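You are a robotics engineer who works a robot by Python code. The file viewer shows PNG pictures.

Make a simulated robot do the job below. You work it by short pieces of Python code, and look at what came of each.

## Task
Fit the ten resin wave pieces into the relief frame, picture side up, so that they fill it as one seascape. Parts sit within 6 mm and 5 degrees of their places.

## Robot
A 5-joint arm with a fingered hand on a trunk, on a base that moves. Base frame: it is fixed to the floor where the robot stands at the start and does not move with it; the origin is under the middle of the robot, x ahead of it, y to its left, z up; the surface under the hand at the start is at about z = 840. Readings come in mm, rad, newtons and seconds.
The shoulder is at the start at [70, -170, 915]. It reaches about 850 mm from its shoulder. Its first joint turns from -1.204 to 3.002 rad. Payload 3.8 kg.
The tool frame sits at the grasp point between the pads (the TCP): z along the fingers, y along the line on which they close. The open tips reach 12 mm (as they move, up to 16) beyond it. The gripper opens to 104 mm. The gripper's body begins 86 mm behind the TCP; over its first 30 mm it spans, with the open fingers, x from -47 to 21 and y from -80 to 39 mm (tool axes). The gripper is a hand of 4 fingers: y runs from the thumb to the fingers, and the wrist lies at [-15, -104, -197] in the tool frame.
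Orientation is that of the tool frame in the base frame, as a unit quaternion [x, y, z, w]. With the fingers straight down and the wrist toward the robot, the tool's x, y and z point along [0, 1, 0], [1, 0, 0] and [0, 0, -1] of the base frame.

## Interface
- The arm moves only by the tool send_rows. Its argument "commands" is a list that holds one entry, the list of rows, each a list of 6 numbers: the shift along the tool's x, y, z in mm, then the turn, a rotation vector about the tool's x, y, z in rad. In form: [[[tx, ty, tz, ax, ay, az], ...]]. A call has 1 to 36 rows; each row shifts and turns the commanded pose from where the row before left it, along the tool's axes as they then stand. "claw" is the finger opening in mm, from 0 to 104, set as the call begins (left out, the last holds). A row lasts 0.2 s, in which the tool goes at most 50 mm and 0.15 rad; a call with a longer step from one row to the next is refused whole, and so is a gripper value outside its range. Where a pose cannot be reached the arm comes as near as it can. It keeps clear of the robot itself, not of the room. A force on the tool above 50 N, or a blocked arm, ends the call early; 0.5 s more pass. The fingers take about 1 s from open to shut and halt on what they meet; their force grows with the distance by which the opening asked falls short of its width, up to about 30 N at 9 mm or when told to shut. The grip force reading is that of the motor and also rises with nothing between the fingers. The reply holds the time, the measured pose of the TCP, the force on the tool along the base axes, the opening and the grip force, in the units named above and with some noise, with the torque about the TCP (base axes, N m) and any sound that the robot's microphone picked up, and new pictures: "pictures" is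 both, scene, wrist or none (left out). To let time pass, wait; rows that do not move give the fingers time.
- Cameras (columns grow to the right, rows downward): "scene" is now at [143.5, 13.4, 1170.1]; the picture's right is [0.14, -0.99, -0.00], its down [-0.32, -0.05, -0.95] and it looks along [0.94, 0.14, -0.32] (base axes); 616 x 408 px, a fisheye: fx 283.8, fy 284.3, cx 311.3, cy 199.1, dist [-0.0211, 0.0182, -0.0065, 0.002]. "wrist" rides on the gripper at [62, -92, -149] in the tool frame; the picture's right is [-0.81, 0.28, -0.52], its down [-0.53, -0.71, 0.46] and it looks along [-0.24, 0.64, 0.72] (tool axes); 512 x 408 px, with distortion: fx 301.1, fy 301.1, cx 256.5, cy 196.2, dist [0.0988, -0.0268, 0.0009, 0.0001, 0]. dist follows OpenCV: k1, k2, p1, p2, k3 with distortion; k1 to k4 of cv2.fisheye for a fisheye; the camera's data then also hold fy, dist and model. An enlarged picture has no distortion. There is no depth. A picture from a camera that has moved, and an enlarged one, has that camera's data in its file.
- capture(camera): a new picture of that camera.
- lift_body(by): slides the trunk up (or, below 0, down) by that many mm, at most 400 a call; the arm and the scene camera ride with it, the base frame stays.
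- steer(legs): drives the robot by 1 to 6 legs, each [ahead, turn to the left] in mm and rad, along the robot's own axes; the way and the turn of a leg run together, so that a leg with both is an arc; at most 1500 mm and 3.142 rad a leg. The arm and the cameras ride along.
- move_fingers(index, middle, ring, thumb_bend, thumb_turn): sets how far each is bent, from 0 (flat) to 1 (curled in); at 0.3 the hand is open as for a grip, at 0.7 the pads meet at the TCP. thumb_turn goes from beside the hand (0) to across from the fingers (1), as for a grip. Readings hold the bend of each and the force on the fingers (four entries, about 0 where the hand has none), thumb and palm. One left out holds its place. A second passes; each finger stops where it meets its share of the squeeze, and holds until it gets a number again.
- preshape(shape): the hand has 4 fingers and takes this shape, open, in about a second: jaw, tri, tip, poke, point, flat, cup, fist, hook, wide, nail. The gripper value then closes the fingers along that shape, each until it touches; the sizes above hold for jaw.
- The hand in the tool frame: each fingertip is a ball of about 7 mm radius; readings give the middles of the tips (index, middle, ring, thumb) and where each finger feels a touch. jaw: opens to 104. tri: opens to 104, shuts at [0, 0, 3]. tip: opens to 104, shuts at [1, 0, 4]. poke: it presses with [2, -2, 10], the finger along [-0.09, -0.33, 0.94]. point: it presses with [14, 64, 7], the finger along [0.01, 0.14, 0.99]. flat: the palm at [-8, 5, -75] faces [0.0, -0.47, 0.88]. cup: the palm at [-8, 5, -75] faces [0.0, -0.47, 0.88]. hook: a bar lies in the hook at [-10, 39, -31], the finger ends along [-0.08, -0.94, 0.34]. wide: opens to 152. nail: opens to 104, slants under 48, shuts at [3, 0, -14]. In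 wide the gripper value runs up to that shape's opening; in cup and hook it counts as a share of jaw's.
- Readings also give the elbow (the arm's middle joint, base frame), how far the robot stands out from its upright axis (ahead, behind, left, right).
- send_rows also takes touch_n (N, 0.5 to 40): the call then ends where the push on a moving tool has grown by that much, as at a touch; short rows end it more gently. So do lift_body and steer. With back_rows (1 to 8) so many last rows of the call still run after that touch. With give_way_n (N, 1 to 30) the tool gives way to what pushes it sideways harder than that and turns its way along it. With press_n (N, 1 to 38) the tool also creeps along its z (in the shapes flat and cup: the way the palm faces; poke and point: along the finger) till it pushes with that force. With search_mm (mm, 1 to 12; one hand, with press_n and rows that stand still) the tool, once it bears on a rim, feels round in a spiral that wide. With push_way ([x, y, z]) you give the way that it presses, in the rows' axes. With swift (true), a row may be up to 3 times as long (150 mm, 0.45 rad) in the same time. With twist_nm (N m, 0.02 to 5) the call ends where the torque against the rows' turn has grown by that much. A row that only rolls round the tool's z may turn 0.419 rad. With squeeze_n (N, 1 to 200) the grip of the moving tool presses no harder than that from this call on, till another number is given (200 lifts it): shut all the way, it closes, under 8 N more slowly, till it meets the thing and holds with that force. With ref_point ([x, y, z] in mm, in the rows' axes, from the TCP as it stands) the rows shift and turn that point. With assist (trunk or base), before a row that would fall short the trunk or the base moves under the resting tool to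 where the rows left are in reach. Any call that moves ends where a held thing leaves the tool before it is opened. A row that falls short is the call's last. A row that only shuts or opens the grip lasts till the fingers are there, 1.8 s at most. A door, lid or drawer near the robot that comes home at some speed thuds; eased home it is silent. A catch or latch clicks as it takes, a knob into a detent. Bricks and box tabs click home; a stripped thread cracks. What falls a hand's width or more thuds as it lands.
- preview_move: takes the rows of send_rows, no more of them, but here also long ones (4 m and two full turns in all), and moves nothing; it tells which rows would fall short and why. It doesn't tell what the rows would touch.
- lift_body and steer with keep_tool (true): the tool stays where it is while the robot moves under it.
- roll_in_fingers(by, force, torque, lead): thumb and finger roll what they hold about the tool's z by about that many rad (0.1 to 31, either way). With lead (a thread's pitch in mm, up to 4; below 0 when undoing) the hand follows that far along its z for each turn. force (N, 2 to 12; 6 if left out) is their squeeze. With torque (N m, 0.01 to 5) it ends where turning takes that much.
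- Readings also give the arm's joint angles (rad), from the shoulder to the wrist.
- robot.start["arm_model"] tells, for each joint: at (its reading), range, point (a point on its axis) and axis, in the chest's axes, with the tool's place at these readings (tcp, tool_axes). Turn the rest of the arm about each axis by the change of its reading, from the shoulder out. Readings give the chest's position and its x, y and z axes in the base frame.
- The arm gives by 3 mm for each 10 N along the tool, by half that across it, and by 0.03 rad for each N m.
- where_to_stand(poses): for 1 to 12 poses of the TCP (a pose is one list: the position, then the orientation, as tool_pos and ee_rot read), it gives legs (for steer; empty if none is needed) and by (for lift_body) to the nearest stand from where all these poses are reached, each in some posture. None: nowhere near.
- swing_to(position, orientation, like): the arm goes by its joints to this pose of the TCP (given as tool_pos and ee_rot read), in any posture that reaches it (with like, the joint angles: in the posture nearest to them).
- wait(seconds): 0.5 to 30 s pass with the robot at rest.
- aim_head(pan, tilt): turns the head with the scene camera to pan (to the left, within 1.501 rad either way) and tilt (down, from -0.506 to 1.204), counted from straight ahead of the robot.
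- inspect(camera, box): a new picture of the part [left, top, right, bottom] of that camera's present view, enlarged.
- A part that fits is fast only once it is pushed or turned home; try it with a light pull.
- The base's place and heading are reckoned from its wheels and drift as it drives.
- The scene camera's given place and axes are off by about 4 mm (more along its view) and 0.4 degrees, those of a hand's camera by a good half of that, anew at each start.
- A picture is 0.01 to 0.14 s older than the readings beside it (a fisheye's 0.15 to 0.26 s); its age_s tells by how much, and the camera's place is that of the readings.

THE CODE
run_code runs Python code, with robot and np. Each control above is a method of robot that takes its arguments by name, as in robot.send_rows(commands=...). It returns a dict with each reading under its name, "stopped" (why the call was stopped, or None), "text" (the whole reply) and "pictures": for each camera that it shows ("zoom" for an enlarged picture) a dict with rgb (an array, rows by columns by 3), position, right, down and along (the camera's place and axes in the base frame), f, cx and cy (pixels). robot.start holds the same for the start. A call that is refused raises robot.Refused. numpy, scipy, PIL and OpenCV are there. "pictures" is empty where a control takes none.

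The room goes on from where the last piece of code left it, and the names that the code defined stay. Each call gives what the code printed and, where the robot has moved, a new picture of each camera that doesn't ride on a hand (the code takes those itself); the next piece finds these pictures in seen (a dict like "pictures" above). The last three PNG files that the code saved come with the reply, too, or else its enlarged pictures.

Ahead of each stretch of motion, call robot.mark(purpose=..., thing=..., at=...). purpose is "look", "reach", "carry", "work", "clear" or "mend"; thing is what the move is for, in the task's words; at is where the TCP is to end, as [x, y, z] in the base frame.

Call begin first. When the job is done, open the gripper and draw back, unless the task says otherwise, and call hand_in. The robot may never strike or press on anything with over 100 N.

Request:
begin()

```text
The code runs in /workdir/runs/start0.
t: 0.0
tool_pos: [594.4, -66.4, 1169.5]
ee_rot: [0.707, 0.707, 0.001, 0.0]
ft_force: [-0.7, 0.7, 0.5]
wrist_torque: [0.01, -0.02, -0.01]
gripper_width: 103.8
finger_force: 0.0
shape: jaw
bend: [0.3, 0.3, 0.3, 0.3, 0.97]
finger forces: [0.1, 0.0, 0.0, 0.0, 0.1, 0.0]
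fingertips: [[6.0, 58.2, 2.2], [-10.5, 59.3, 3.8], [-27.8, 58.3, -0.4], [0.4, -59.3, 1.8]]
joint angles: [2.217, -0.143, 0.0, 0.384, 0.0, -1.953, 0.143]
elbow: [320.5, -122.3, 1140.6]
trunk travel left (down, up): [-367.0, 573.0]
robot x, y, heading: [0.6, -3.5, -0.001]
stands out: [671.0, 272.0, 309.0, 309.0]
chest position: [0.2, -0.8, 914.9]
chest axes: [[1.0, 0.0, 0.0], [0.0, 1.0, 0.0001], [0.0, -0.0001, 1.0]]
head pan, tilt: [0.143, 0.33]
at 0 s; pictures: scene
```

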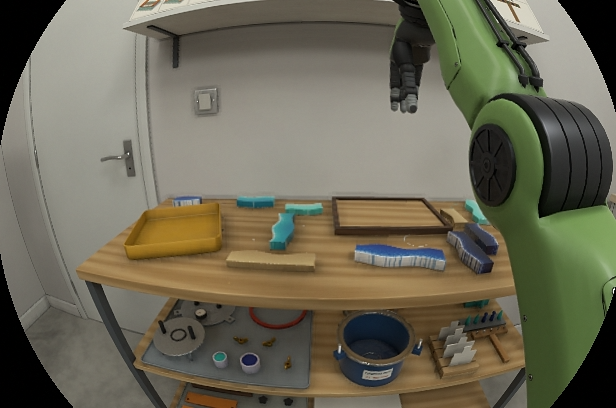

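```python
import json
s=robot.start
for k,v in s.items():
    if k not in('pictures',): print(k, v)
for k,p in s['pictures'].items():
    print(k,{a:b for a,b in p.items() if a!='rgb'})
r=robot.inspect(camera='scene',box=[300,170,520,300])
print(r['text'])
r=robot.inspect(camera='scene',box=[130,170,350,300])
r=robot.capture(camera='wrist')
print({a:b for a,b in r['pictures']['wrist'].items() if a!='rgb'})
```

```text
stopped None
text t: 0.0
tool_pos: [594.4, -66.4, 1169.5]
ee_rot: [0.707, 0.707, 0.001, 0.0]
ft_force: [-0.7, 0.7, 0.5]
wrist_torque: [0.01, -0.02, -0.01]
gripper_width: 103.8
finger_force: 0.0
shape: jaw
bend: [0.3, 0.3, 0.3, 0.3, 0.97]
finger forces: [0.1, 0.0, 0.0, 0.0, 0.1, 0.0]
fingertips: [[6.0, 58.2, 2.2], [-10.5, 59.3, 3.8], [-27.8, 58.3, -0.4], [0.4, -59.3, 1.8]]
joint angles: [2.217, -0.143, 0.0, 0.384, 0.0, -1.953, 0.143]
elbow: [320.5, -122.3, 1140.6]
trunk travel left (down, up): [-367.0, 573.0]
robot x, y, heading: [0.6, -3.5, -0.001]
stands out: [671.0, 272.0, 309.0, 309.0]
chest position: [0.2, -0.8, 914.9]
chest axes: [[1.0, 0.0, 0.0], [0.0, 1.0, 0.0001], [0.0, -0.0001, 1.0]]
head pan, tilt: [0.143, 0.33]
t 0.0
tool_pos [594.4, -66.4, 1169.5]
ee_rot [0.707, 0.707, 0.001, 0.0]
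ft_force [-0.7, 0.7, 0.5]
wrist_torque [0.01, -0.02, -0.01]
gripper_width 103.8
finger_force 0.0
shape jaw
bend [0.3, 0.3, 0.3, 0.3, 0.97]
finger forces [0.1, 0.0, 0.0, 0.0, 0.1, 0.0]
fingertips [[6.0, 58.2, 2.2], [-10.5, 59.3, 3.8], [-27.8, 58.3, -0.4], [0.4, -59.3, 1.8]]
joint angles [2.217, -0.143, 0.0, 0.384, 0.0, -1.953, 0.143]
elbow [320.5, -122.3, 1140.6]
trunk travel left (down, up) [-367.0, 573.0]
robot x, y, heading [0.6, -3.5, -0.001]
stands out [671.0, 272.0, 309.0, 309.0]
chest position [0.2, -0.8, 914.9]
chest axes [[1.0, 0.0, 0.0], [0.0, 1.0, 0.0001], [0.0, -0.0001, 1.0]]
head pan, tilt [0.143, 0.33]
arm_model {'at': [2.21604, -0.14277, 0.0, 0.38327, 0.0, -1.95372, 0.14277], 'range': [[-1.15192, 2.96706], [-0.40143, 2.56563], [0.0, 0.0], [0.03491, 2.51327], [0.0, 0.0], [-2.00713, 2.00713], [-3.00197, 3.00197]], 'point': [[70.0, -100.3, 0.1], [70.0, -169.5, 0.1], [150.5, -155.0, 60.7], [320.6, -121.1, 225.9], [392.0, -107.6, 287.7], [490.0, -82.1, 451.7], [523.1, -82.1, 407.8]], 'axis': [[0.0, -1.0, 0.0001], [0.6015, -0.0001, -0.7989], [0.0, 0.0, 0.0], [0.1137, -0.9898, 0.0857], [0.0, 0.0, 0.0], [0.1137, -0.9898, 0.0857], [0.6018, 0.0, -0.7987]], 'slides': [False, False, False, False, False, False, False], 'tcp': [594.5, -67.1, 254.5], 'tool_axes': [[-0.0001, 1.0, -0.0001], [1.0, 0.0001, -0.0001], [-0.0001, -0.0001, -1.0]]}
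scene {'position': array([ 143.5,   13.4, 1170.1]), 'right': array([ 1.433e-01, -9.897e-01, -1.000e-04]), 'down': array([-0.3199, -0.0462, -0.9463]), 'along': array([ 0.9366,  0.1356, -0.3232]), 'f': 283.8, 'cx': 311.3, 'cy': 199.1, 'fy': 284.3, 'dist': array([-0.0211,  0.0182, -0.0065,  0.002 ]), 'model': 'fisheye', 'age_s': 0.193}
wrist {'position': array([ 502.1,   -4.5, 1317.1]), 'right': array([ 0.2771, -0.8103,  0.5163]), 'down': array([-0.7134, -0.5335, -0.4544]), 'along': array([ 0.6437, -0.2424, -0.7259]), 'f': 301.1, 'cx': 256.5, 'cy': 196.2, 'fy': 301.1, 'dist': array([ 0.0988, -0.0268,  0.0009,  0.0001,  0.    ]), 'model': 'radial', 'age_s': 0.039}
2.14 times; it has an f, cx and cy of its own
{'position': array([ 502.1,   -4.5, 1317.1]), 'right': array([ 0.2771, -0.8103,  0.5163]), 'down': array([-0.7134, -0.5335, -0.4544]), 'along': array([ 0.6437, -0.2424, -0.7259]), 'f': 301.1, 'cx': 256.5, 'cy': 196.2, 'fy': 301.1, 'dist': array([ 0.0988, -0.0268,  0.0009,  0.0001,  0.    ]), 'model': 'radial', 'age_s': 0.039}
at 0 s; pictures: 002_zoom.png, 003_zoom.png
```

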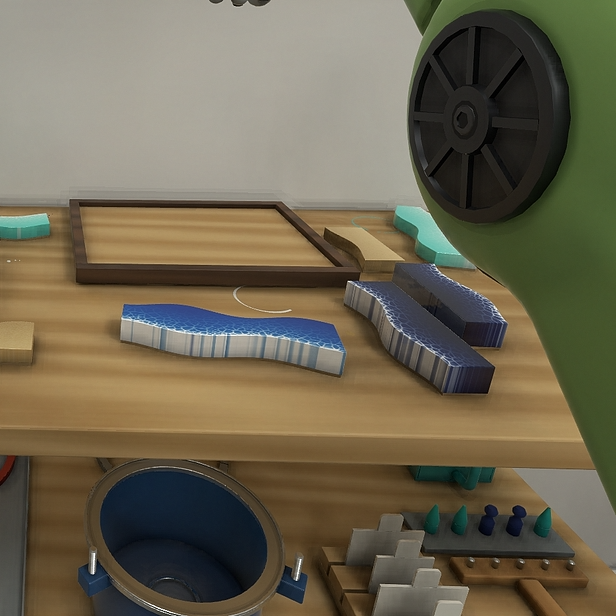

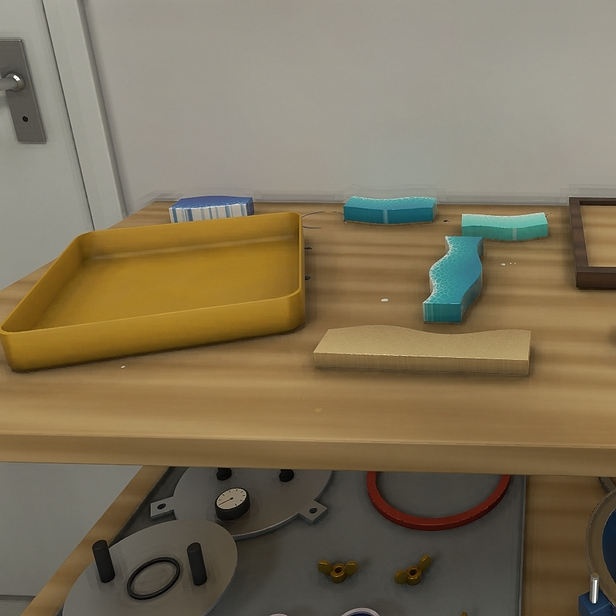

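```python
from PIL import Image
import cv2
def save(p,name,scale=1):
    im=Image.fromarray(p['rgb'] if isinstance(p,dict) else p)
    if scale!=1: im=im.resize((int(im.width*scale),int(im.height*scale)),Image.LANCZOS)
    im.save(name)
save(r['pictures']['wrist'],'w0.png',2)
save(s['pictures']['scene'],'s0.png',2)
import os; print(os.listdir('.'))
print([m for m in dir(robot) if not m.startswith('_')])
```

```text
['now.json', '.link', 's0.png', '.new', '.mark', '.shown', 'printed.txt', 'w0.png', 'pics']
['Refused', 'start']
at 0 s; pictures: w0.png, s0.png
```

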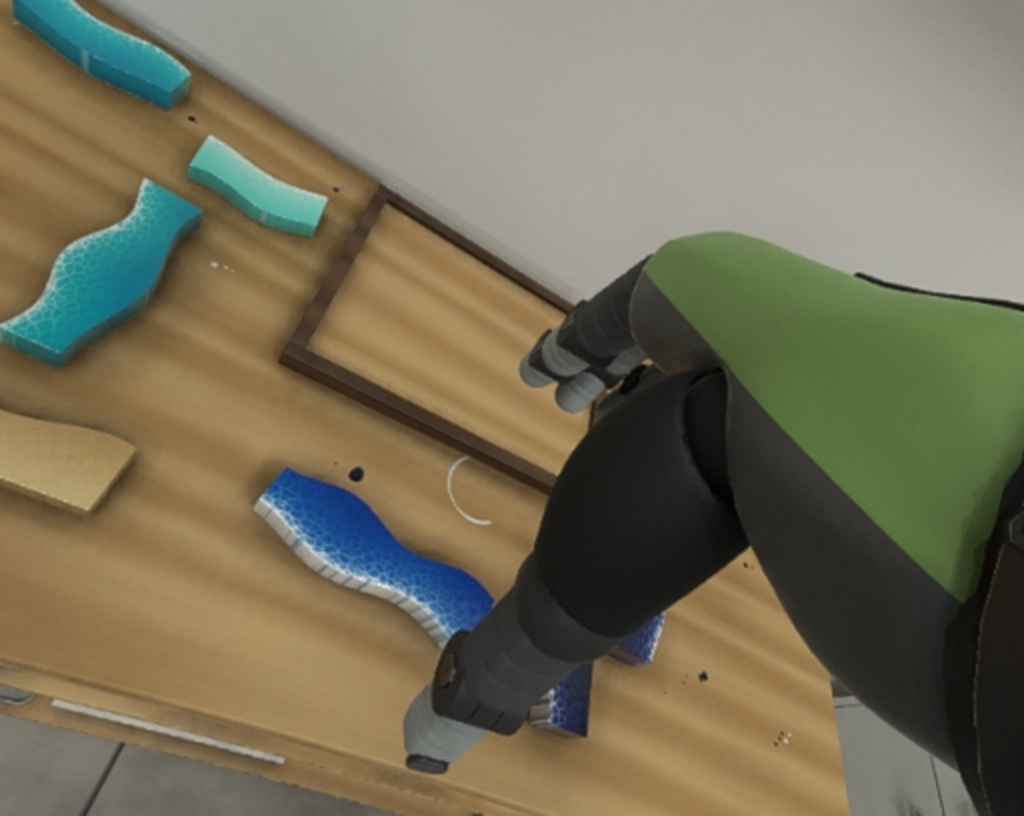

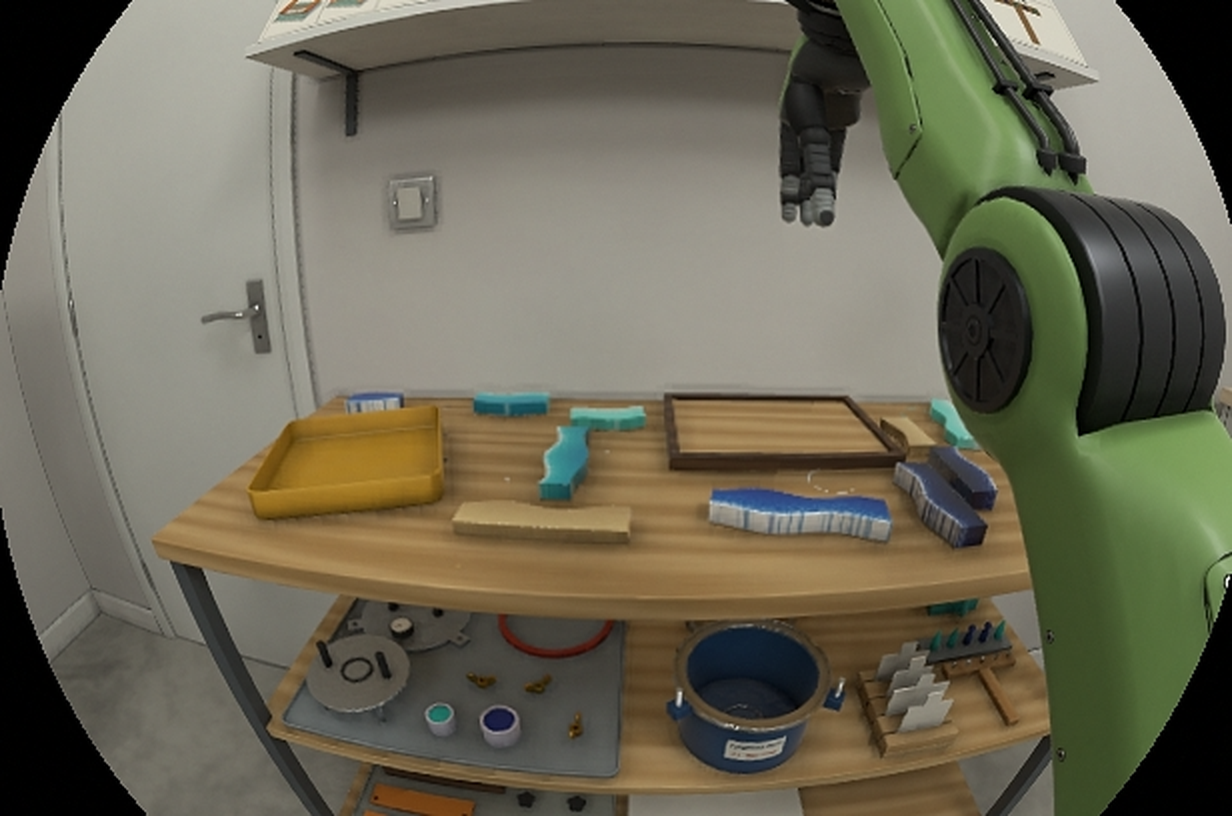

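```python
from scipy.spatial.transform import Rotation as Rot
def rays(p,uv):
    uv=np.asarray(uv,float).reshape(-1,1,2)
    K=np.array([[p['f'],0,p['cx']],[0,p.get('fy',p['f']),p['cy']],[0,0,1]])
    d=p.get('dist',None)
    if d is None or not np.any(d):
        n=(uv.reshape(-1,2)-[p['cx'],p['cy']])/[K[0,0],K[1,1]]
    elif p.get('model')=='fisheye':
        n=cv2.fisheye.undistortPoints(uv,K,np.asarray(d,float)).reshape(-1,2)
    else:
        n=cv2.undistortPointsIter(uv,K,np.asarray(d,float),None,None,(3,50,1e-9)).reshape(-1,2)
    D=n[:,:1]*p['right']+n[:,1:]*p['down']+p['along']
    return D/np.linalg.norm(D,axis=1,keepdims=True)
def bp(p,uv,z):
    D=rays(p,uv); t=(z-p['position'][2])/D[:,2]
    return p['position']+D*t[:,None]
def proj(p,P):
    P=np.asarray(P,float).reshape(-1,3)-p['position']
    C=np.stack([P@p['right'],P@p['down'],P@p['along']],1)
    x=C[:,0]/C[:,2]; y=C[:,1]/C[:,2]
    d=p.get('dist',None)
    if d is None or not np.any(d): xd,yd=x,y
    elif p.get('model')=='fisheye':
        rr=np.hypot(C[:,0],C[:,1]); th=np.arctan2(rr,C[:,2])
        thd=th*(1+d[0]*th**2+d[1]*th**4+d[2]*th**6+d[3]*th**8)
        xd=C[:,0]/np.maximum(rr,1e-9)*thd; yd=C[:,1]/np.maximum(rr,1e-9)*thd
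    else:
        r2=x*x+y*y; k=1+d[0]*r2+d[1]*r2**2+d[4]*r2**3
        xd=x*k+2*d[2]*x*y+d[3]*(r2+2*x*x); yd=y*k+d[2]*(r2+2*y*y)+2*d[3]*x*y
        bad=(r2>2.2)|(C[:,2]<=0); xd=np.where(bad,-99,xd)
    return np.stack([xd*p['f']+p['cx'],yd*p.get('fy',p['f'])+p['cy']],1)
def ortho(p,z,x0,x1,y0,y1,res=1.0,interp=cv2.INTER_CUBIC):
    # rows: x from x1 down to x0 ; cols: y from y1 down to y0
    xs=x1-np.arange(int((x1-x0)/res))*res; ys=y1-np.arange(int((y1-y0)/res))*res
    X,Y=np.meshgrid(xs,ys,indexing='ij')
    uv=proj(p,np.stack([X,Y,np.full_like(X,z)],-1).reshape(-1,3)).reshape(*X.shape,2).astype(np.float32)
    return cv2.remap(p['rgb'],uv[...,0],uv[...,1],interp)
def grid(im,x1,y1,res,step=50,col=(255,255,255),alpha=0.35):
    im=im.copy(); o=im.copy(); H,W=im.shape[:2]
    for x in np.arange(np.floor(x1/step)*step,x1-H*res,-step):
        rr=int(round((x1-x)/res)); cv2.line(o,(0,rr),(W,rr),col,1); cv2.putText(im,str(int(x)),(2,rr-2),0,0.4,(255,0,0),1); cv2.putText(o,str(int(x)),(2,rr-2),0,0.4,(255,0,0),1)
    for y in np.arange(np.floor(y1/step)*step,y1-W*res,-step):
        c=int(round((y1-y)/res)); cv2.line(o,(c,0),(c,H),col,1); cv2.putText(im,str(int(y)),(c+2,12),0,0.4,(255,0,0),1); cv2.putText(o,str(int(y)),(c+2,12),0,0.4,(255,0,0),1)
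    return cv2.addWeighted(o,alpha,im,1-alpha,0)
S0=s['pictures']['scene']; W0=r['pictures']['wrist']
save(grid(ortho(S0,840,350,1050,-650,750,1.0),1050,750,1.0),'o0.png')
save(grid(ortho(W0,840,350,1050,-650,750,1.0),1050,750,1.0),'o1.png')
z=robot.inspect(camera='scene',box=[110,0,330,90]); save(z['pictures']['zoom'],'z.png')
```

```text
at 0 s; pictures: o0.png, o1.png, z.png
```

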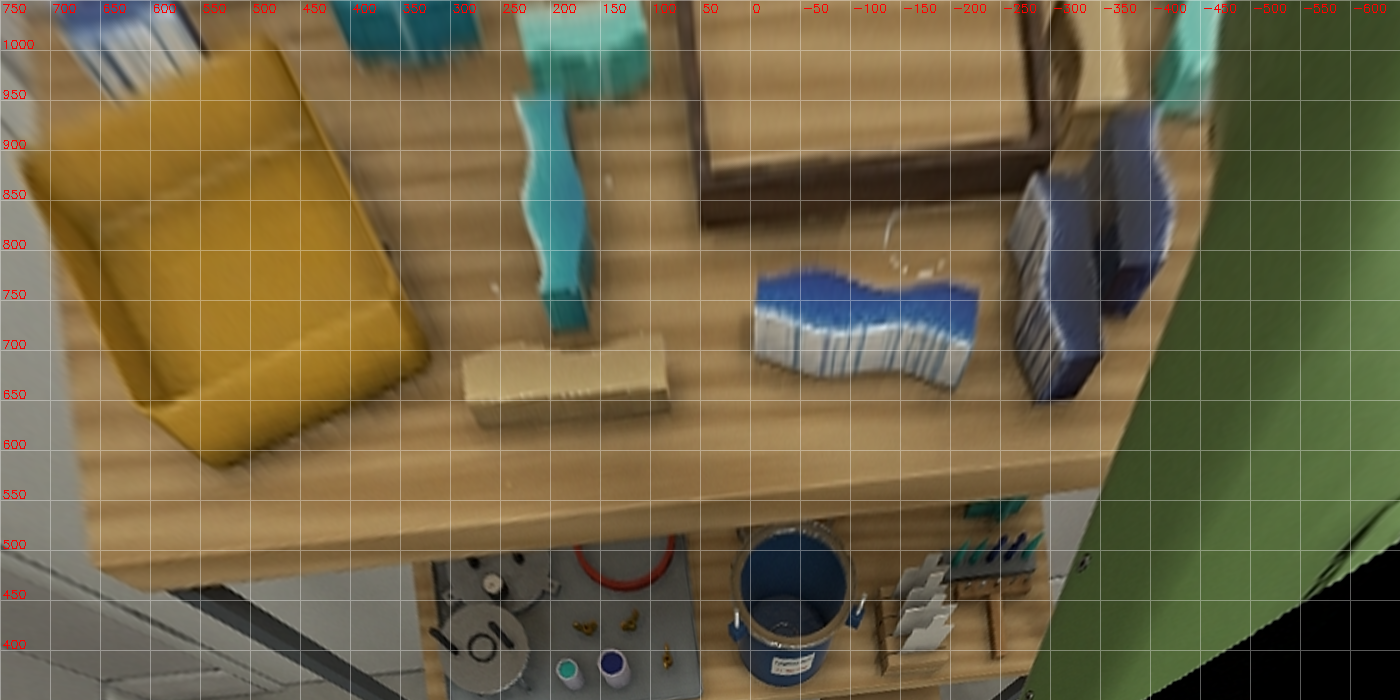

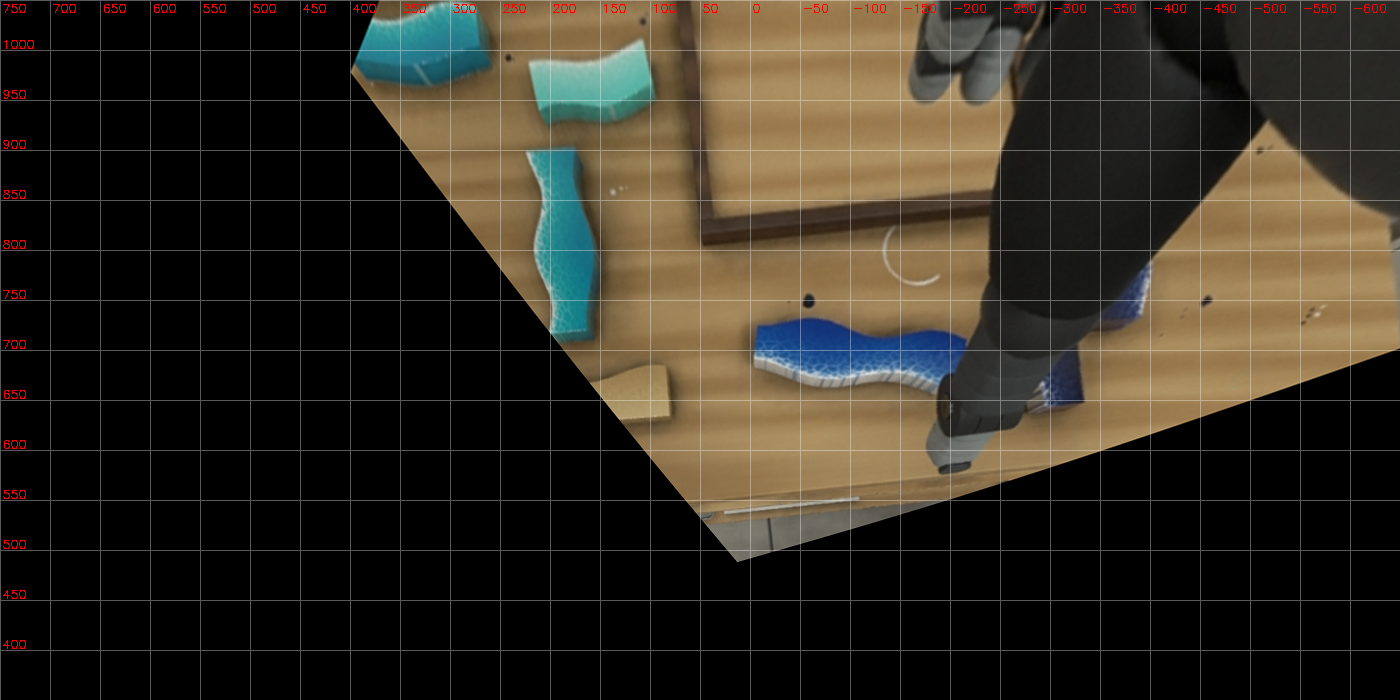

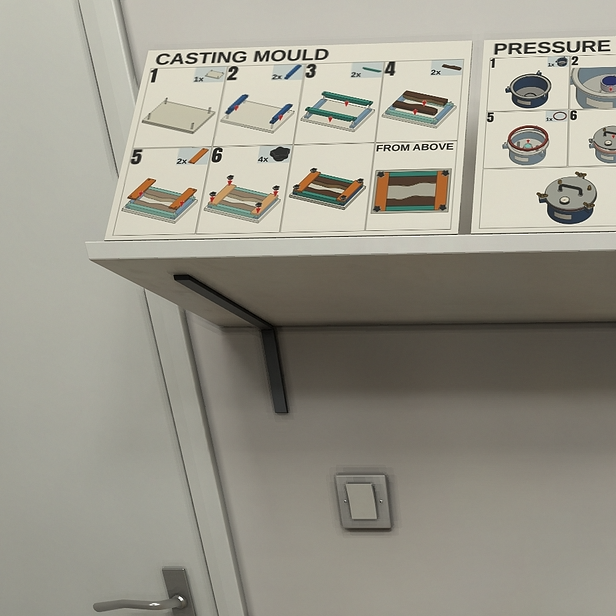

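```python
z=robot.inspect(camera='scene',box=[260,0,420,40]); save(z['pictures']['zoom'],'z1.png')
z=robot.inspect(camera='scene',box=[420,0,560,50]); save(z['pictures']['zoom'],'z2.png')
save(grid(ortho(S0,840,500,1250,-650,750,1.0),1250,750,1.0),'o0.png')
```

```text
at 0 s; pictures: z1.png, z2.png, o0.png
```

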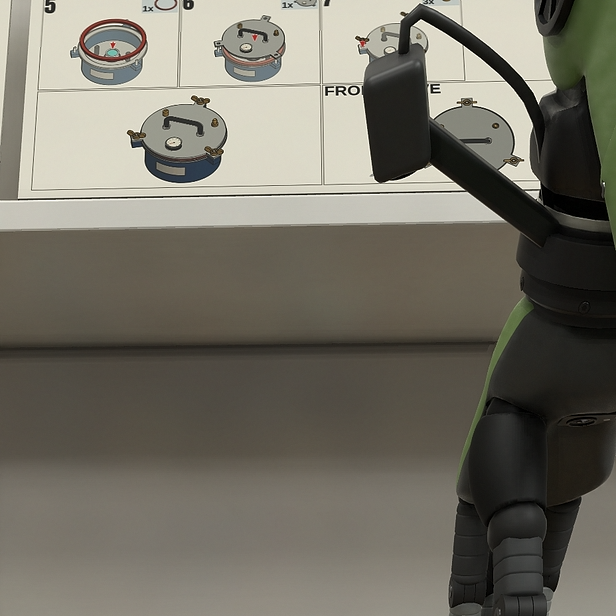

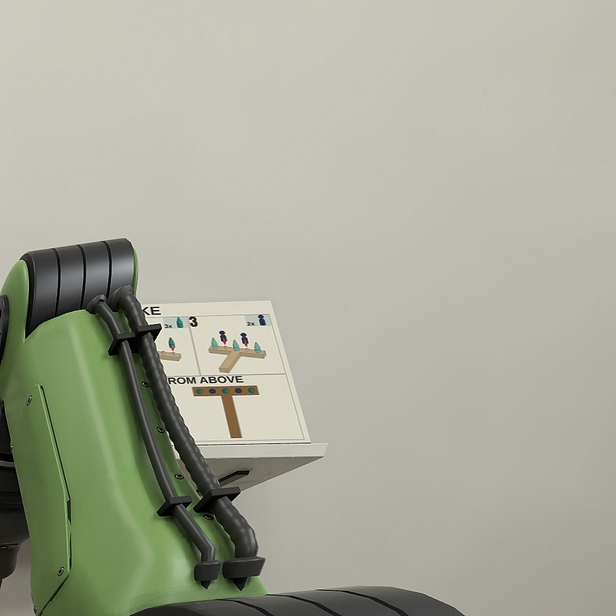

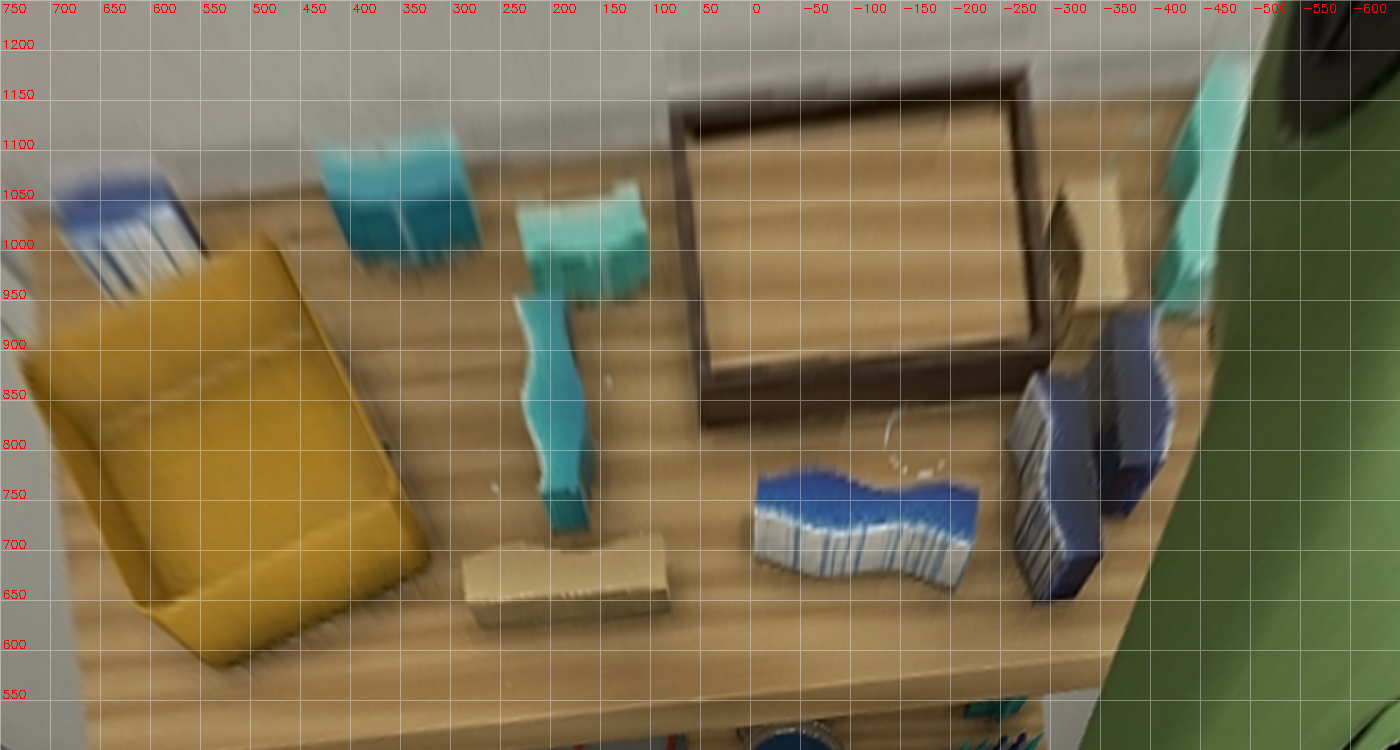

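```python
AM=s['arm_model']
JI=[0,1,3,5,6]
Q0=np.array(AM['at'])[JI]; RNG=np.array(AM['range'])[JI]
PT=np.array(AM['point'])[JI]; AX=np.array(AM['axis'])[JI]; AX/=np.linalg.norm(AX,axis=1,keepdims=True)
T0p=np.array(AM['tcp']); T0R=np.array(AM['tool_axes']).T
U,_,Vt=np.linalg.svd(T0R); T0R=U@Vt
def rv(a,t):
    K=np.array([[0,-a[2],a[1]],[a[2],0,-a[0]],[-a[1],a[0],0]]); return np.eye(3)+np.sin(t)*K+(1-np.cos(t))*K@K
def fk(q,full=False):
    R=np.eye(3); t=np.zeros(3); pts=[];axs=[]
    for i in range(5):
        pts.append(R@PT[i]+t); axs.append(R@AX[i])
        Ri=rv(AX[i],q[i]-Q0[i]); ti=PT[i]-Ri@PT[i]
        t=R@ti+t; R=R@Ri
    if full: return R@T0p+t,R@T0R,np.array(pts),np.array(axs)
    return R@T0p+t,R@T0R
print(fk(Q0,True))
print(fk(np.zeros(5),True))
# shelf rays
for uv in [(124,25),(150,44),(300,22),(549,37),(176,68),(205,101)]:
    D=rays(S0,[uv])[0]; print(uv,D,[ (S0['position']+D*(x-143.5)/D[0]).round() for x in (850,950,1100)])
```

```text
(array([594.5, -67.1, 254.5]), array([[-1.00004998e-04,  9.99999990e-01, -9.99949985e-05],
       [ 9.99999990e-01,  9.99949985e-05, -1.00004998e-04],
       [-9.99949985e-05, -1.00004998e-04, -9.99999990e-01]]), array([[ 7.000e+01, -1.003e+02,  1.000e-01],
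       [ 7.000e+01, -1.695e+02,  1.000e-01],
       [ 3.206e+02, -1.211e+02,  2.259e+02],
       [ 4.900e+02, -8.210e+01,  4.517e+02],
       [ 5.231e+02, -8.210e+01,  4.078e+02]]), array([[ 0.00000000e+00, -9.99999995e-01,  9.99999995e-05],
       [ 6.01486927e-01, -9.99978266e-05, -7.98882636e-01],
       [ 1.13701352e-01, -9.89811769e-01,  8.57010190e-02],
       [ 1.13701352e-01, -9.89811769e-01,  8.57010190e-02],
       [ 6.01774446e-01,  0.00000000e+00, -7.98666085e-01]]))
(array([  34.91533711, -154.49405959, -843.1762619 ]), array([[-3.87431450e-05,  7.98691107e-01, -6.01741235e-01],
       [ 9.99999998e-01, -4.14282060e-06, -6.98838246e-05],
       [-5.83084952e-05, -6.01741236e-01, -7.98691105e-01]]), array([[ 7.00000000e+01, -1.00300000e+02,  1.00000000e-01],
       [ 6.99944712e+01, -1.69499999e+02,  1.11081640e-01],
       [ 9.96942377e+01, -1.69459302e+02, -3.39368641e+02],
       [ 7.00921125e+01, -1.69486561e+02, -6.22788318e+02],
       [ 7.01176631e+01, -1.69491240e+02, -6.77768491e+02]]), array([[ 0.00000000e+00, -9.99999995e-01,  9.99999995e-05],
       [-9.99999993e-01, -2.01213020e-05, -1.17390620e-04],
       [-3.68580652e-06, -9.99999998e-01,  6.25495950e-05],
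       [-3.68580652e-06, -9.99999998e-01,  6.25495950e-05],
       [ 1.41582750e-04, -3.86208479e-05, -9.99999989e-01]]))
(124, 25) [0.66546512 0.6798589  0.3081364 ] [array([ 850.,  735., 1497.]), array([ 950.,  837., 1544.]), array([1100.,  991., 1613.])]
(150, 44) [0.74099584 0.62692811 0.24059574] [array([ 850.,  611., 1399.]), array([ 950.,  696., 1432.]), array([1100.,  823., 1481.])]
(300, 22) [0.94010768 0.17390141 0.29318228] [array([ 850.,  144., 1390.]), array([ 950.,  163., 1422.]), array([1100.,  190., 1468.])]
(549, 37) [ 0.74410582 -0.60428986  0.28485135] [array([ 850., -560., 1441.]), array([ 950., -642., 1479.]), array([1100., -763., 1536.])]
(176, 68) [0.80950077 0.56671252 0.15344518] [array([ 850.,  508., 1304.]), array([ 950.,  578., 1323.]), array([1100.,  683., 1351.])]
(205, 101) [0.87120928 0.48986425 0.0320533 ] [array([ 850.,  411., 1196.]), array([ 950.,  467., 1200.]), array([1100.,  551., 1205.])]
at 0 s; pictures: none, as the robot has not moved
```

```python
from scipy.optimize import least_squares
def Rz(t): return rv(np.array([0,0,1.]),t)
RD=np.array([[0,1,0],[1,0,0],[0,0,-1.]])
def Rtool(psi,pitch=0,roll=0):
    # pitch>0: fingers lean forward (about tool x); roll about tool y
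    return Rz(psi)@RD@rv(np.array([1.,0,0]),-pitch)@rv(np.array([0,1.,0]),roll)
SH=np.array([70,-169.5,0.1]); WT=T0R.T@(PT[3]-T0p); AT=T0R.T@AX[4]
print(WT,AT)
L1=np.linalg.norm(PT[2]-PT[1]); L2=np.linalg.norm(PT[3]-PT[2]); 
OFF=np.arctan2(29.7,339.5); OFF2=np.arctan2(29.6,283.4)
def arm_from_wrist(W):
    # W: (...,3) in chest frame -> j1,j2,j4, n, forearm frame
    d=W-SH; D=np.linalg.norm(d,axis=-1)
    c=(D**2-L1**2-L2**2)/(2*L1*L2); ok=np.abs(c)<=1
    j4=np.arccos(np.clip(c,-1,1))+OFF+OFF2
    # in-plane coords: along b0(+x at zero) and u(-z at zero)
    fx=L1*np.sin(OFF)+L2*np.sin(j4-OFF2); fu=L1*np.cos(OFF)+L2*np.cos(j4-OFF2)
    sj=-d[...,1]/fu; ok&=np.abs(sj)<=1
    j2=np.arcsin(np.clip(sj,-1,1))
    j1=np.arctan2(d[...,0],-d[...,2])-np.arctan2(fx,fu*np.cos(j2))
    return j1,j2,j4,ok
def ik5(p,R):
    W=p+WT@R.T if R.ndim==2 else p+R@WT
    j1,j2,j4,ok=arm_from_wrist(W)
    b=np.stack([np.cos(j1),0*j1,np.sin(j1)],-1)
    u=np.stack([np.sin(j1)*np.cos(j2),-np.sin(j2),-np.cos(j1)*np.cos(j2)],-1)
    n=np.cross(u,b)
    a=R@AT
    err=np.arcsin(np.clip((a*n).sum(-1),-1,1))
    th=np.arctan2((a*b).sum(-1),(a*u).sum(-1)); j6=th-j4
    xt=R[...,:,0]
    m=np.cross(a,n)
    j7=np.arctan2((xt*m).sum(-1),-(xt*n).sum(-1))
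    return np.stack([j1,j2,j4,j6,j7],-1),err,ok
print(ik5(T0p,T0R),Q0)
for q in [np.array([1.0,0.3,1.0,-1.2,0.5]),np.array([0.5,0.8,1.5,-0.9,-1.0])]:
    p_,R_=fk(q); print(ik5(p_,R_))
```

```text
[ -15.00926834 -104.52121987 -197.18804848] [1.96821614e-05 6.01854311e-01 7.98605903e-01]
(array([ 2.2160289 , -0.14296951,  0.38326537, -1.95357824, -0.14282944]), np.float64(6.959525435214568e-05), np.True_) [ 2.21604 -0.14277  0.38327 -1.95372  0.14277]
(array([ 1.00002002,  0.29988522,  1.00003979, -1.19989177, -0.49993756]), np.float64(0.00011414922777548289), np.True_)
(array([ 0.50003566,  0.8000078 ,  1.50002904, -0.89989908,  1.00003754]), np.float64(3.0919823090683325e-05), np.True_)
at 0 s; pictures: none, as the robot has not moved
```

```python
_ik=ik5
def ik5(p,R):
    q,e,ok=_ik(p,R); q=q.copy(); q[...,4]*=-1
    ok=ok&np.all((q>=RNG[:,0])&(q<=RNG[:,1]),-1)
    return q,e,ok
def yaws(x,y,z,H,pitch=0):
    ps=np.radians(np.arange(-180,180,0.5)); R=np.array([Rtool(a,pitch) for a in ps]) if pitch not in _c else _c[pitch]
    _c[pitch]=R
    q,e,ok=ik5(np.array([x,y,z-H]),R)
    i=np.where((e[:-1]*e[1:]<=0)&ok[:-1]&ok[1:])[0]
    return [round(np.degrees(ps[k])) for k in i]
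_c={}
for x in (450,550,650,720,770):
    print('x',x)
    for H in (950,1000,1050,1100,1200,1300,1400,1480):
        print('  H',H,[ (y,yaws(x,y,860,H)) for y in (-500,-400,-300,-220,-155,-100,0,100,200)])
```

```text
x 450
  H 950 [(-500, []), (-400, []), (-300, []), (-220, []), (-155, []), (-100, []), (0, []), (100, []), (200, [])]
  H 1000 [(-500, []), (-400, []), (-300, []), (-220, []), (-155, []), (-100, []), (0, []), (100, []), (200, [])]
  H 1050 [(-500, []), (-400, []), (-300, []), (-220, []), (-155, []), (-100, []), (0, []), (100, []), (200, [])]
  H 1100 [(-500, []), (-400, []), (-300, []), (-220, []), (-155, []), (-100, []), (0, []), (100, []), (200, [])]
  H 1200 [(-500, []), (-400, [-70]), (-300, [-39]), (-220, [-17]), (-155, [0]), (-100, [14]), (0, []), (100, []), (200, [])]
  H 1300 [(-500, [-86]), (-400, [-56]), (-300, [-31]), (-220, [-14]), (-155, [0]), (-100, [11]), (0, [33]), (100, []), (200, [])]
  H 1400 [(-500, [-64]), (-400, [-42]), (-300, [-174, -24]), (-220, [-10]), (-155, [0]), (-100, [8]), (0, [26, 174]), (100, []), (200, [])]
  H 1480 [(-500, [-52]), (-400, [-36]), (-300, [-20]), (-220, [-9]), (-155, [0]), (-100, [7]), (0, [22]), (100, []), (200, [])]
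x 550
  H 950 [(-500, []), (-400, []), (-300, []), (-220, []), (-155, []), (-100, []), (0, []), (100, []), (200, [])]
  H 1000 [(-500, []), (-400, []), (-300, []), (-220, []), (-155, []), (-100, []), (0, []), (100, []), (200, [])]
  H 1050 [(-500, [-70]), (-400, []), (-300, []), (-220, []), (-155, []), (-100, []), (0, []), (100, []), (200, [])]
  H 1100 [(-500, [-72]), (-400, [-56]), (-300, [-34]), (-220, [-16]), (-155, [0]), (-100, [12]), (0, [35]), (100, []), (200, [])]
  H 1200 [(-500, [-70]), (-400, [-53]), (-300, [-32]), (-220, [-14]), (-155, [0]), (-100, [12]), (0, [32]), (100, []), (200, [])]
  H 1300 [(-500, [-63]), (-400, [-46]), (-300, [-27]), (-220, [-12]), (-155, [0]), (-100, [10]), (0, [28]), (100, []), (200, [])]
  H 1400 [(-500, [-53]), (-400, [-38]), (-300, [-22]), (-220, [-10]), (-155, [0]), (-100, [8]), (0, [24]), (100, [38]), (200, [])]
  H 1480 [(-500, []), (-400, [-33]), (-300, [-20]), (-220, [-9]), (-155, [0]), (-100, [7]), (0, [20]), (100, [34]), (200, [])]
x 650
  H 950 [(-500, [-44]), (-400, [-36]), (-300, [-23]), (-220, [-11]), (-155, [0]), (-100, [8]), (0, [23]), (100, []), (200, [])]
  H 1000 [(-500, [-48]), (-400, [-38]), (-300, [-24]), (-220, [-12]), (-155, [0]), (-100, [9]), (0, [25]), (100, []), (200, [])]
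  H 1050 [(-500, [-50]), (-400, [-40]), (-300, [-26]), (-220, [-12]), (-155, [0]), (-100, [10]), (0, [26]), (100, []), (200, [])]
  H 1100 [(-500, [-52]), (-400, [-41]), (-300, [-26]), (-220, [-12]), (-155, [0]), (-100, [10]), (0, [26]), (100, []), (200, [])]
  H 1200 [(-500, [-50]), (-400, [-40]), (-300, [-24]), (-220, [-12]), (-155, [0]), (-100, [9]), (0, [25]), (100, [39]), (200, [])]
  H 1300 [(-500, [-46]), (-400, [-36]), (-300, [-22]), (-220, [-10]), (-155, [0]), (-100, [8]), (0, [23]), (100, [36]), (200, [])]
  H 1400 [(-500, []), (-400, [-31]), (-300, [-20]), (-220, [-9]), (-155, [0]), (-100, [7]), (0, [20]), (100, []), (200, [])]
  H 1480 [(-500, []), (-400, []), (-300, []), (-220, []), (-155, []), (-100, []), (0, []), (100, []), (200, [])]
x 720
  H 950 [(-500, []), (-400, [-26]), (-300, [-18]), (-220, [-8]), (-155, [0]), (-100, [6]), (0, [18]), (100, [24]), (200, [])]
  H 1000 [(-500, []), (-400, [-29]), (-300, [-19]), (-220, [-9]), (-155, [0]), (-100, [7]), (0, [19]), (100, [28]), (200, [])]
  H 1050 [(-500, [-34]), (-400, [-31]), (-300, [-20]), (-220, [-10]), (-155, [0]), (-100, [7]), (0, [20]), (100, [29]), (200, [])]
  H 1100 [(-500, [-34]), (-400, [-32]), (-300, [-20]), (-220, [-10]), (-155, [0]), (-100, [7]), (0, [20]), (100, [30]), (200, [])]
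  H 1200 [(-500, []), (-400, [-32]), (-300, [-20]), (-220, [-10]), (-155, [0]), (-100, [7]), (0, [20]), (100, [30]), (200, [])]
  H 1300 [(-500, []), (-400, []), (-300, [-18]), (-220, [-8]), (-155, [0]), (-100, [6]), (0, [18]), (100, []), (200, [])]
  H 1400 [(-500, []), (-400, []), (-300, []), (-220, []), (-155, []), (-100, []), (0, []), (100, []), (200, [])]
  H 1480 [(-500, []), (-400, []), (-300, []), (-220, []), (-155, []), (-100, []), (0, []), (100, []), (200, [])]
x 770
  H 950 [(-500, []), (-400, []), (-300, [-13]), (-220, [-6]), (-155, [0]), (-100, [5]), (0, [12]), (100, []), (200, [])]
  H 1000 [(-500, []), (-400, []), (-300, [-15]), (-220, [-7]), (-155, [0]), (-100, [6]), (0, [14]), (100, []), (200, [])]
  H 1050 [(-500, []), (-400, []), (-300, [-16]), (-220, [-7]), (-155, [0]), (-100, [6]), (0, [16]), (100, []), (200, [])]
  H 1100 [(-500, []), (-400, []), (-300, [-16]), (-220, [-8]), (-155, [0]), (-100, [6]), (0, [16]), (100, []), (200, [])]
  H 1200 [(-500, []), (-400, []), (-300, [-16]), (-220, [-8]), (-155, [0]), (-100, [6]), (0, []), (100, []), (200, [])]
  H 1300 [(-500, []), (-400, []), (-300, []), (-220, []), (-155, []), (-100, []), (0, []), (100, []), (200, [])]
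  H 1400 [(-500, []), (-400, []), (-300, []), (-220, []), (-155, []), (-100, []), (0, []), (100, []), (200, [])]
  H 1480 [(-500, []), (-400, []), (-300, []), (-220, []), (-155, []), (-100, []), (0, []), (100, []), (200, [])]
at 0 s; pictures: none, as the robot has not moved
```

```python
import time
robot.mark(purpose='look',thing='wave pieces and relief frame',at=[594,-66,1555])
r=robot.lift_body(by=385); print(r['text'])
r=robot.aim_head(pan=0.05,tilt=0.75); print(r['text'])
S1=r['pictures']['scene']; print({a:b for a,b in S1.items() if a!='rgb'})
save(S1,'s1.png',2)
save(grid(ortho(S1,840,450,1200,-700,800,1.0),1200,800,1.0),'o0.png')
```

```text
t: 5.0
tool_pos: [595.3, -67.3, 1552.4]
ee_rot: [0.707, 0.707, 0.001, 0.0]
ft_force: [-0.5, -0.1, 0.7]
wrist_torque: [0.02, -0.01, 0.0]
gripper_width: 103.8
finger_force: 0.1
shape: jaw
bend: [0.3, 0.3, 0.3, 0.3, 0.97]
finger forces: [0.1, 0.0, 0.0, 0.0, 0.1, 0.0]
fingertips: [[6.0, 58.2, 2.2], [-10.5, 59.3, 3.8], [-27.8, 58.3, -0.4], [0.4, -59.3, 1.8]]
joint angles: [2.213, -0.143, 0.0, 0.389, 0.0, -1.957, 0.143]
elbow: [320.4, -118.0, 1522.9]
trunk travel left (down, up): [-752.0, 188.0]
robot x, y, heading: [0.6, -3.5, -0.001]
stands out: [671.0, 272.0, 309.0, 309.0]
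chest position: [0.0, 0.5, 1299.7]
chest axes: [[1.0, 0.0, -0.0003], [0.0, 1.0, 0.0001], [0.0003, -0.0001, 1.0]]
head pan, tilt: [0.143, 0.33]
t: 6.2
tool_pos: [594.8, -67.4, 1552.9]
ee_rot: [0.707, 0.707, 0.001, 0.0]
ft_force: [-0.1, -1.0, 0.3]
wrist_torque: [0.0, -0.01, 0.03]
gripper_width: 103.8
finger_force: 0.1
shape: jaw
bend: [0.3, 0.3, 0.3, 0.3, 0.97]
finger forces: [0.0, 0.0, 0.0, 0.0, 0.0, 0.1]
fingertips: [[6.0, 58.2, 2.2], [-10.5, 59.3, 3.8], [-27.8, 58.3, -0.4], [0.4, -59.3, 1.8]]
joint angles: [2.215, -0.143, 0.0, 0.387, 0.0, -1.957, 0.143]
elbow: [320.4, -118.0, 1522.9]
trunk travel left (down, up): [-752.0, 188.0]
robot x, y, heading: [0.6, -3.5, -0.001]
stands out: [671.0, 272.0, 309.0, 309.0]
chest position: [-0.2, 0.5, 1299.7]
chest axes: [[1.0, 0.0, -0.0001], [0.0, 1.0, 0.0001], [0.0001, -0.0001, 1.0]]
head pan, tilt: [0.051, 0.75]
{'position': array([ 133.8,    4.1, 1516.8]), 'right': array([ 5.100e-02, -9.987e-01, -1.000e-04]), 'down': array([-0.6812, -0.0347, -0.7312]), 'along': array([ 0.7303,  0.0374, -0.6821]), 'f': 283.8, 'cx': 311.3, 'cy': 199.1, 'fy': 284.3, 'dist': array([-0.0211,  0.0182, -0.0065,  0.002 ]), 'model': 'fisheye', 'age_s': 0.203}
at 6 s; pictures: scene, s1.png, o0.png
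```

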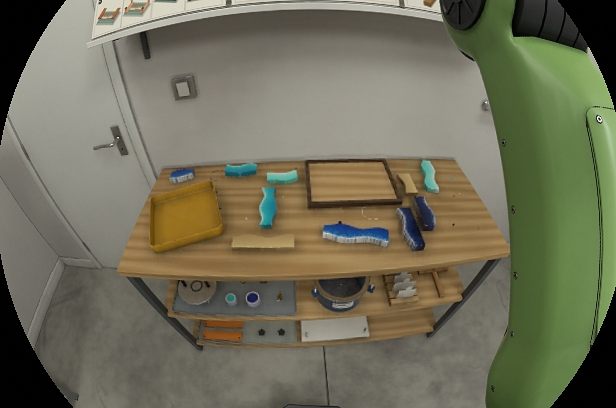

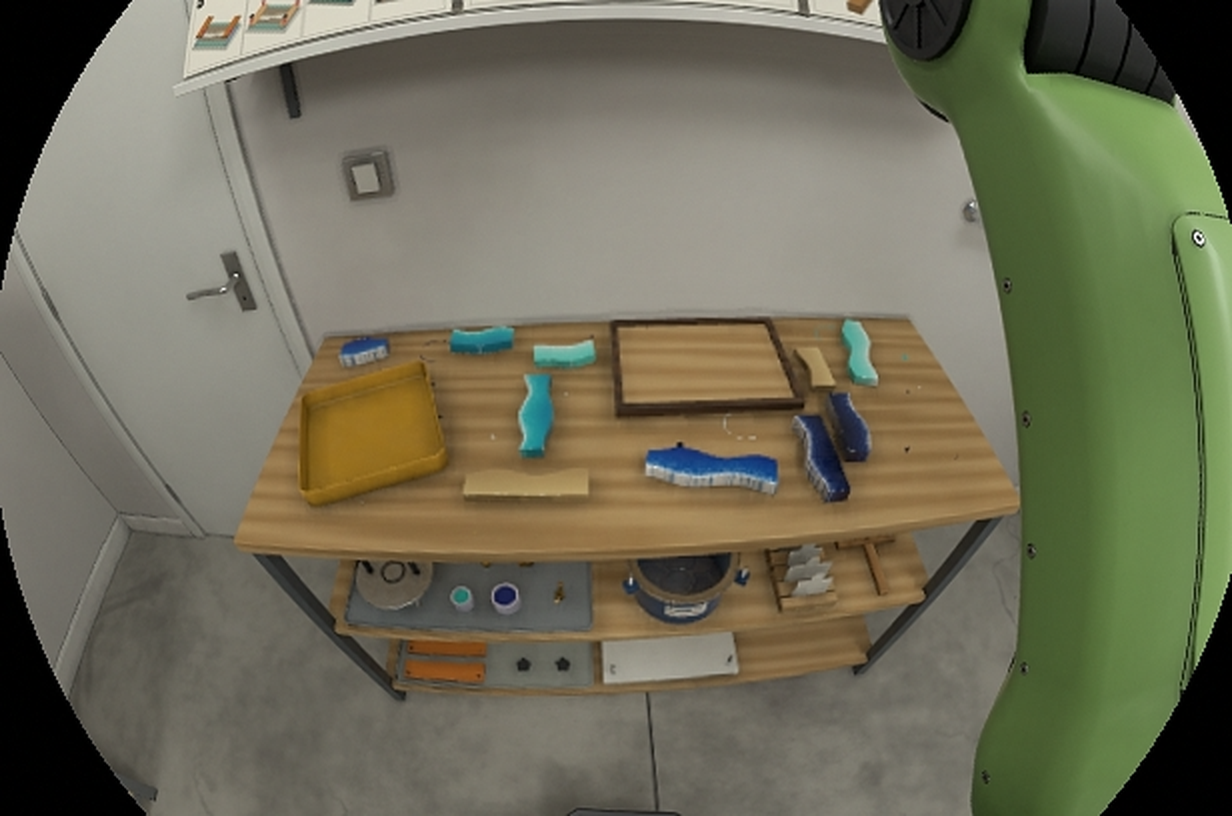

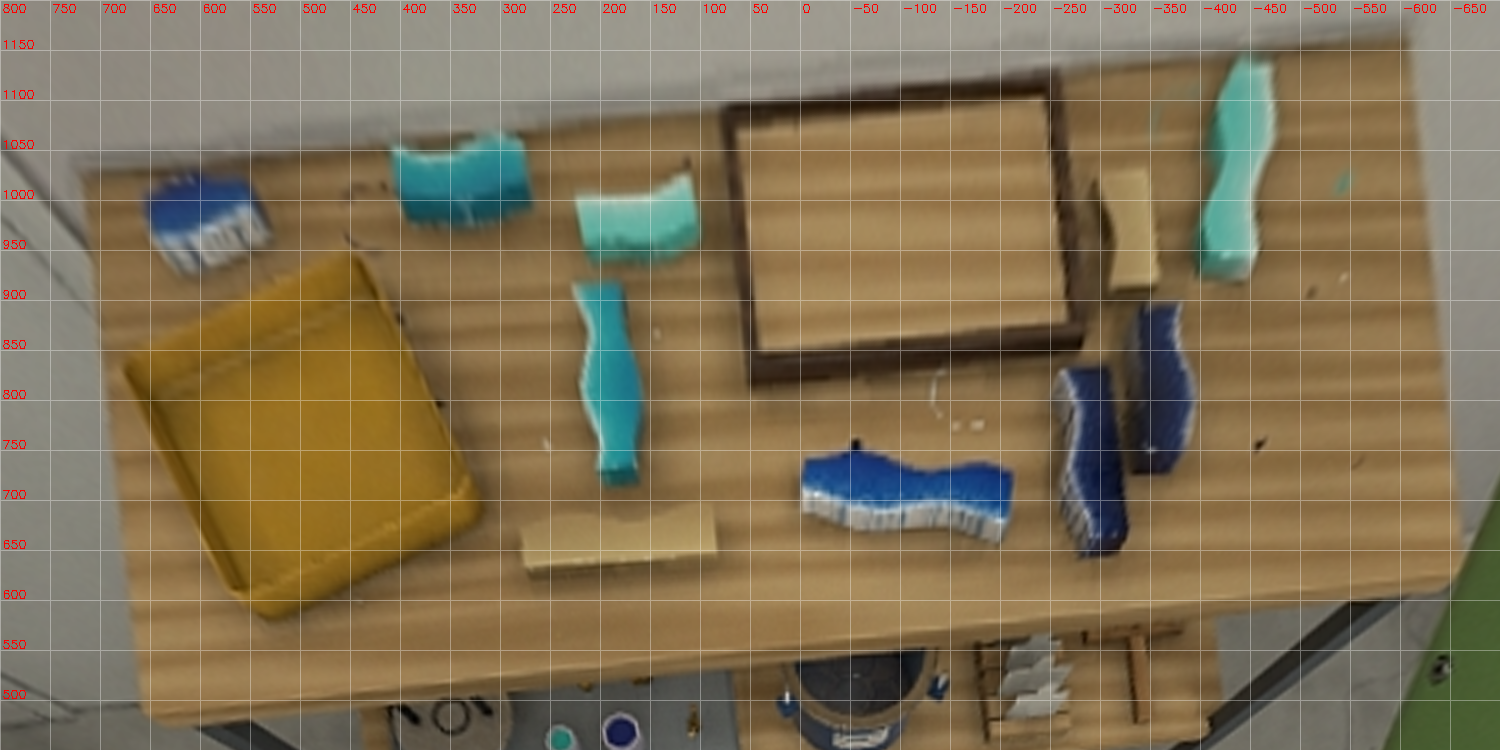

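```python
def zoom_at(cam,ref,P,half=35):
    u,v=proj(ref,[P])[0]
    H,W=ref['rgb'].shape[:2]
    l=int(round(u-half)); t=int(round(v-half))
    box=[max(l,0),max(t,0),min(l+2*half,W),min(t+2*half,H)]
    z=robot.inspect(camera=cam,box=box); return z['pictures']['zoom']
LOC={'blueS':(970,590),'tealS':(1010,335),'mintS':(975,160),'tealL':(810,190),'sandL':(660,180),'blueL':(700,-105),'navyL':(730,-290),'navyS':(800,-355),'sandS':(965,-325),'mintL':(1020,-435)}
Z1={}
for k,(x,y) in LOC.items():
    Z1[k]=zoom_at('scene',S1,(x,y,850),40)
print({a:b for a,b in Z1['tealL'].items() if a!='rgb'}, Z1['tealL']['rgb'].shape)
def tile(ims,n):
    h=max(i.shape[0] for i in ims); w=max(i.shape[1] for i in ims)
    m=(len(ims)+n-1)//n; o=np.zeros((h*m,w*n,3),np.uint8)
    for i,im in enumerate(ims): o[(i//n)*h:(i//n)*h+im.shape[0],(i%n)*w:(i%n)*w+im.shape[1]]=im
    return o
Z1['frame']=zoom_at('scene',S1,(970,-100,850),55)
ks=list(Z1)
save(tile([Z1[k]['rgb'] for k in ks[:4]],2),'a.png')
save(tile([Z1[k]['rgb'] for k in ks[4:8]],2),'b.png')
save(tile([Z1[k]['rgb'] for k in ks[8:]],2),'c.png')
```

```text
{'position': array([ 133.8,    4.1, 1516.8]), 'right': array([ 5.100e-02, -9.987e-01, -1.000e-04]), 'down': array([-0.6812, -0.0347, -0.7312]), 'along': array([ 0.7303,  0.0374, -0.6821]), 'f': 2092.3, 'cx': 647.8, 'cy': 261.9, 'age_s': 0.203} (616, 616, 3)
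at 6 s; pictures: a.png, b.png, c.png
```

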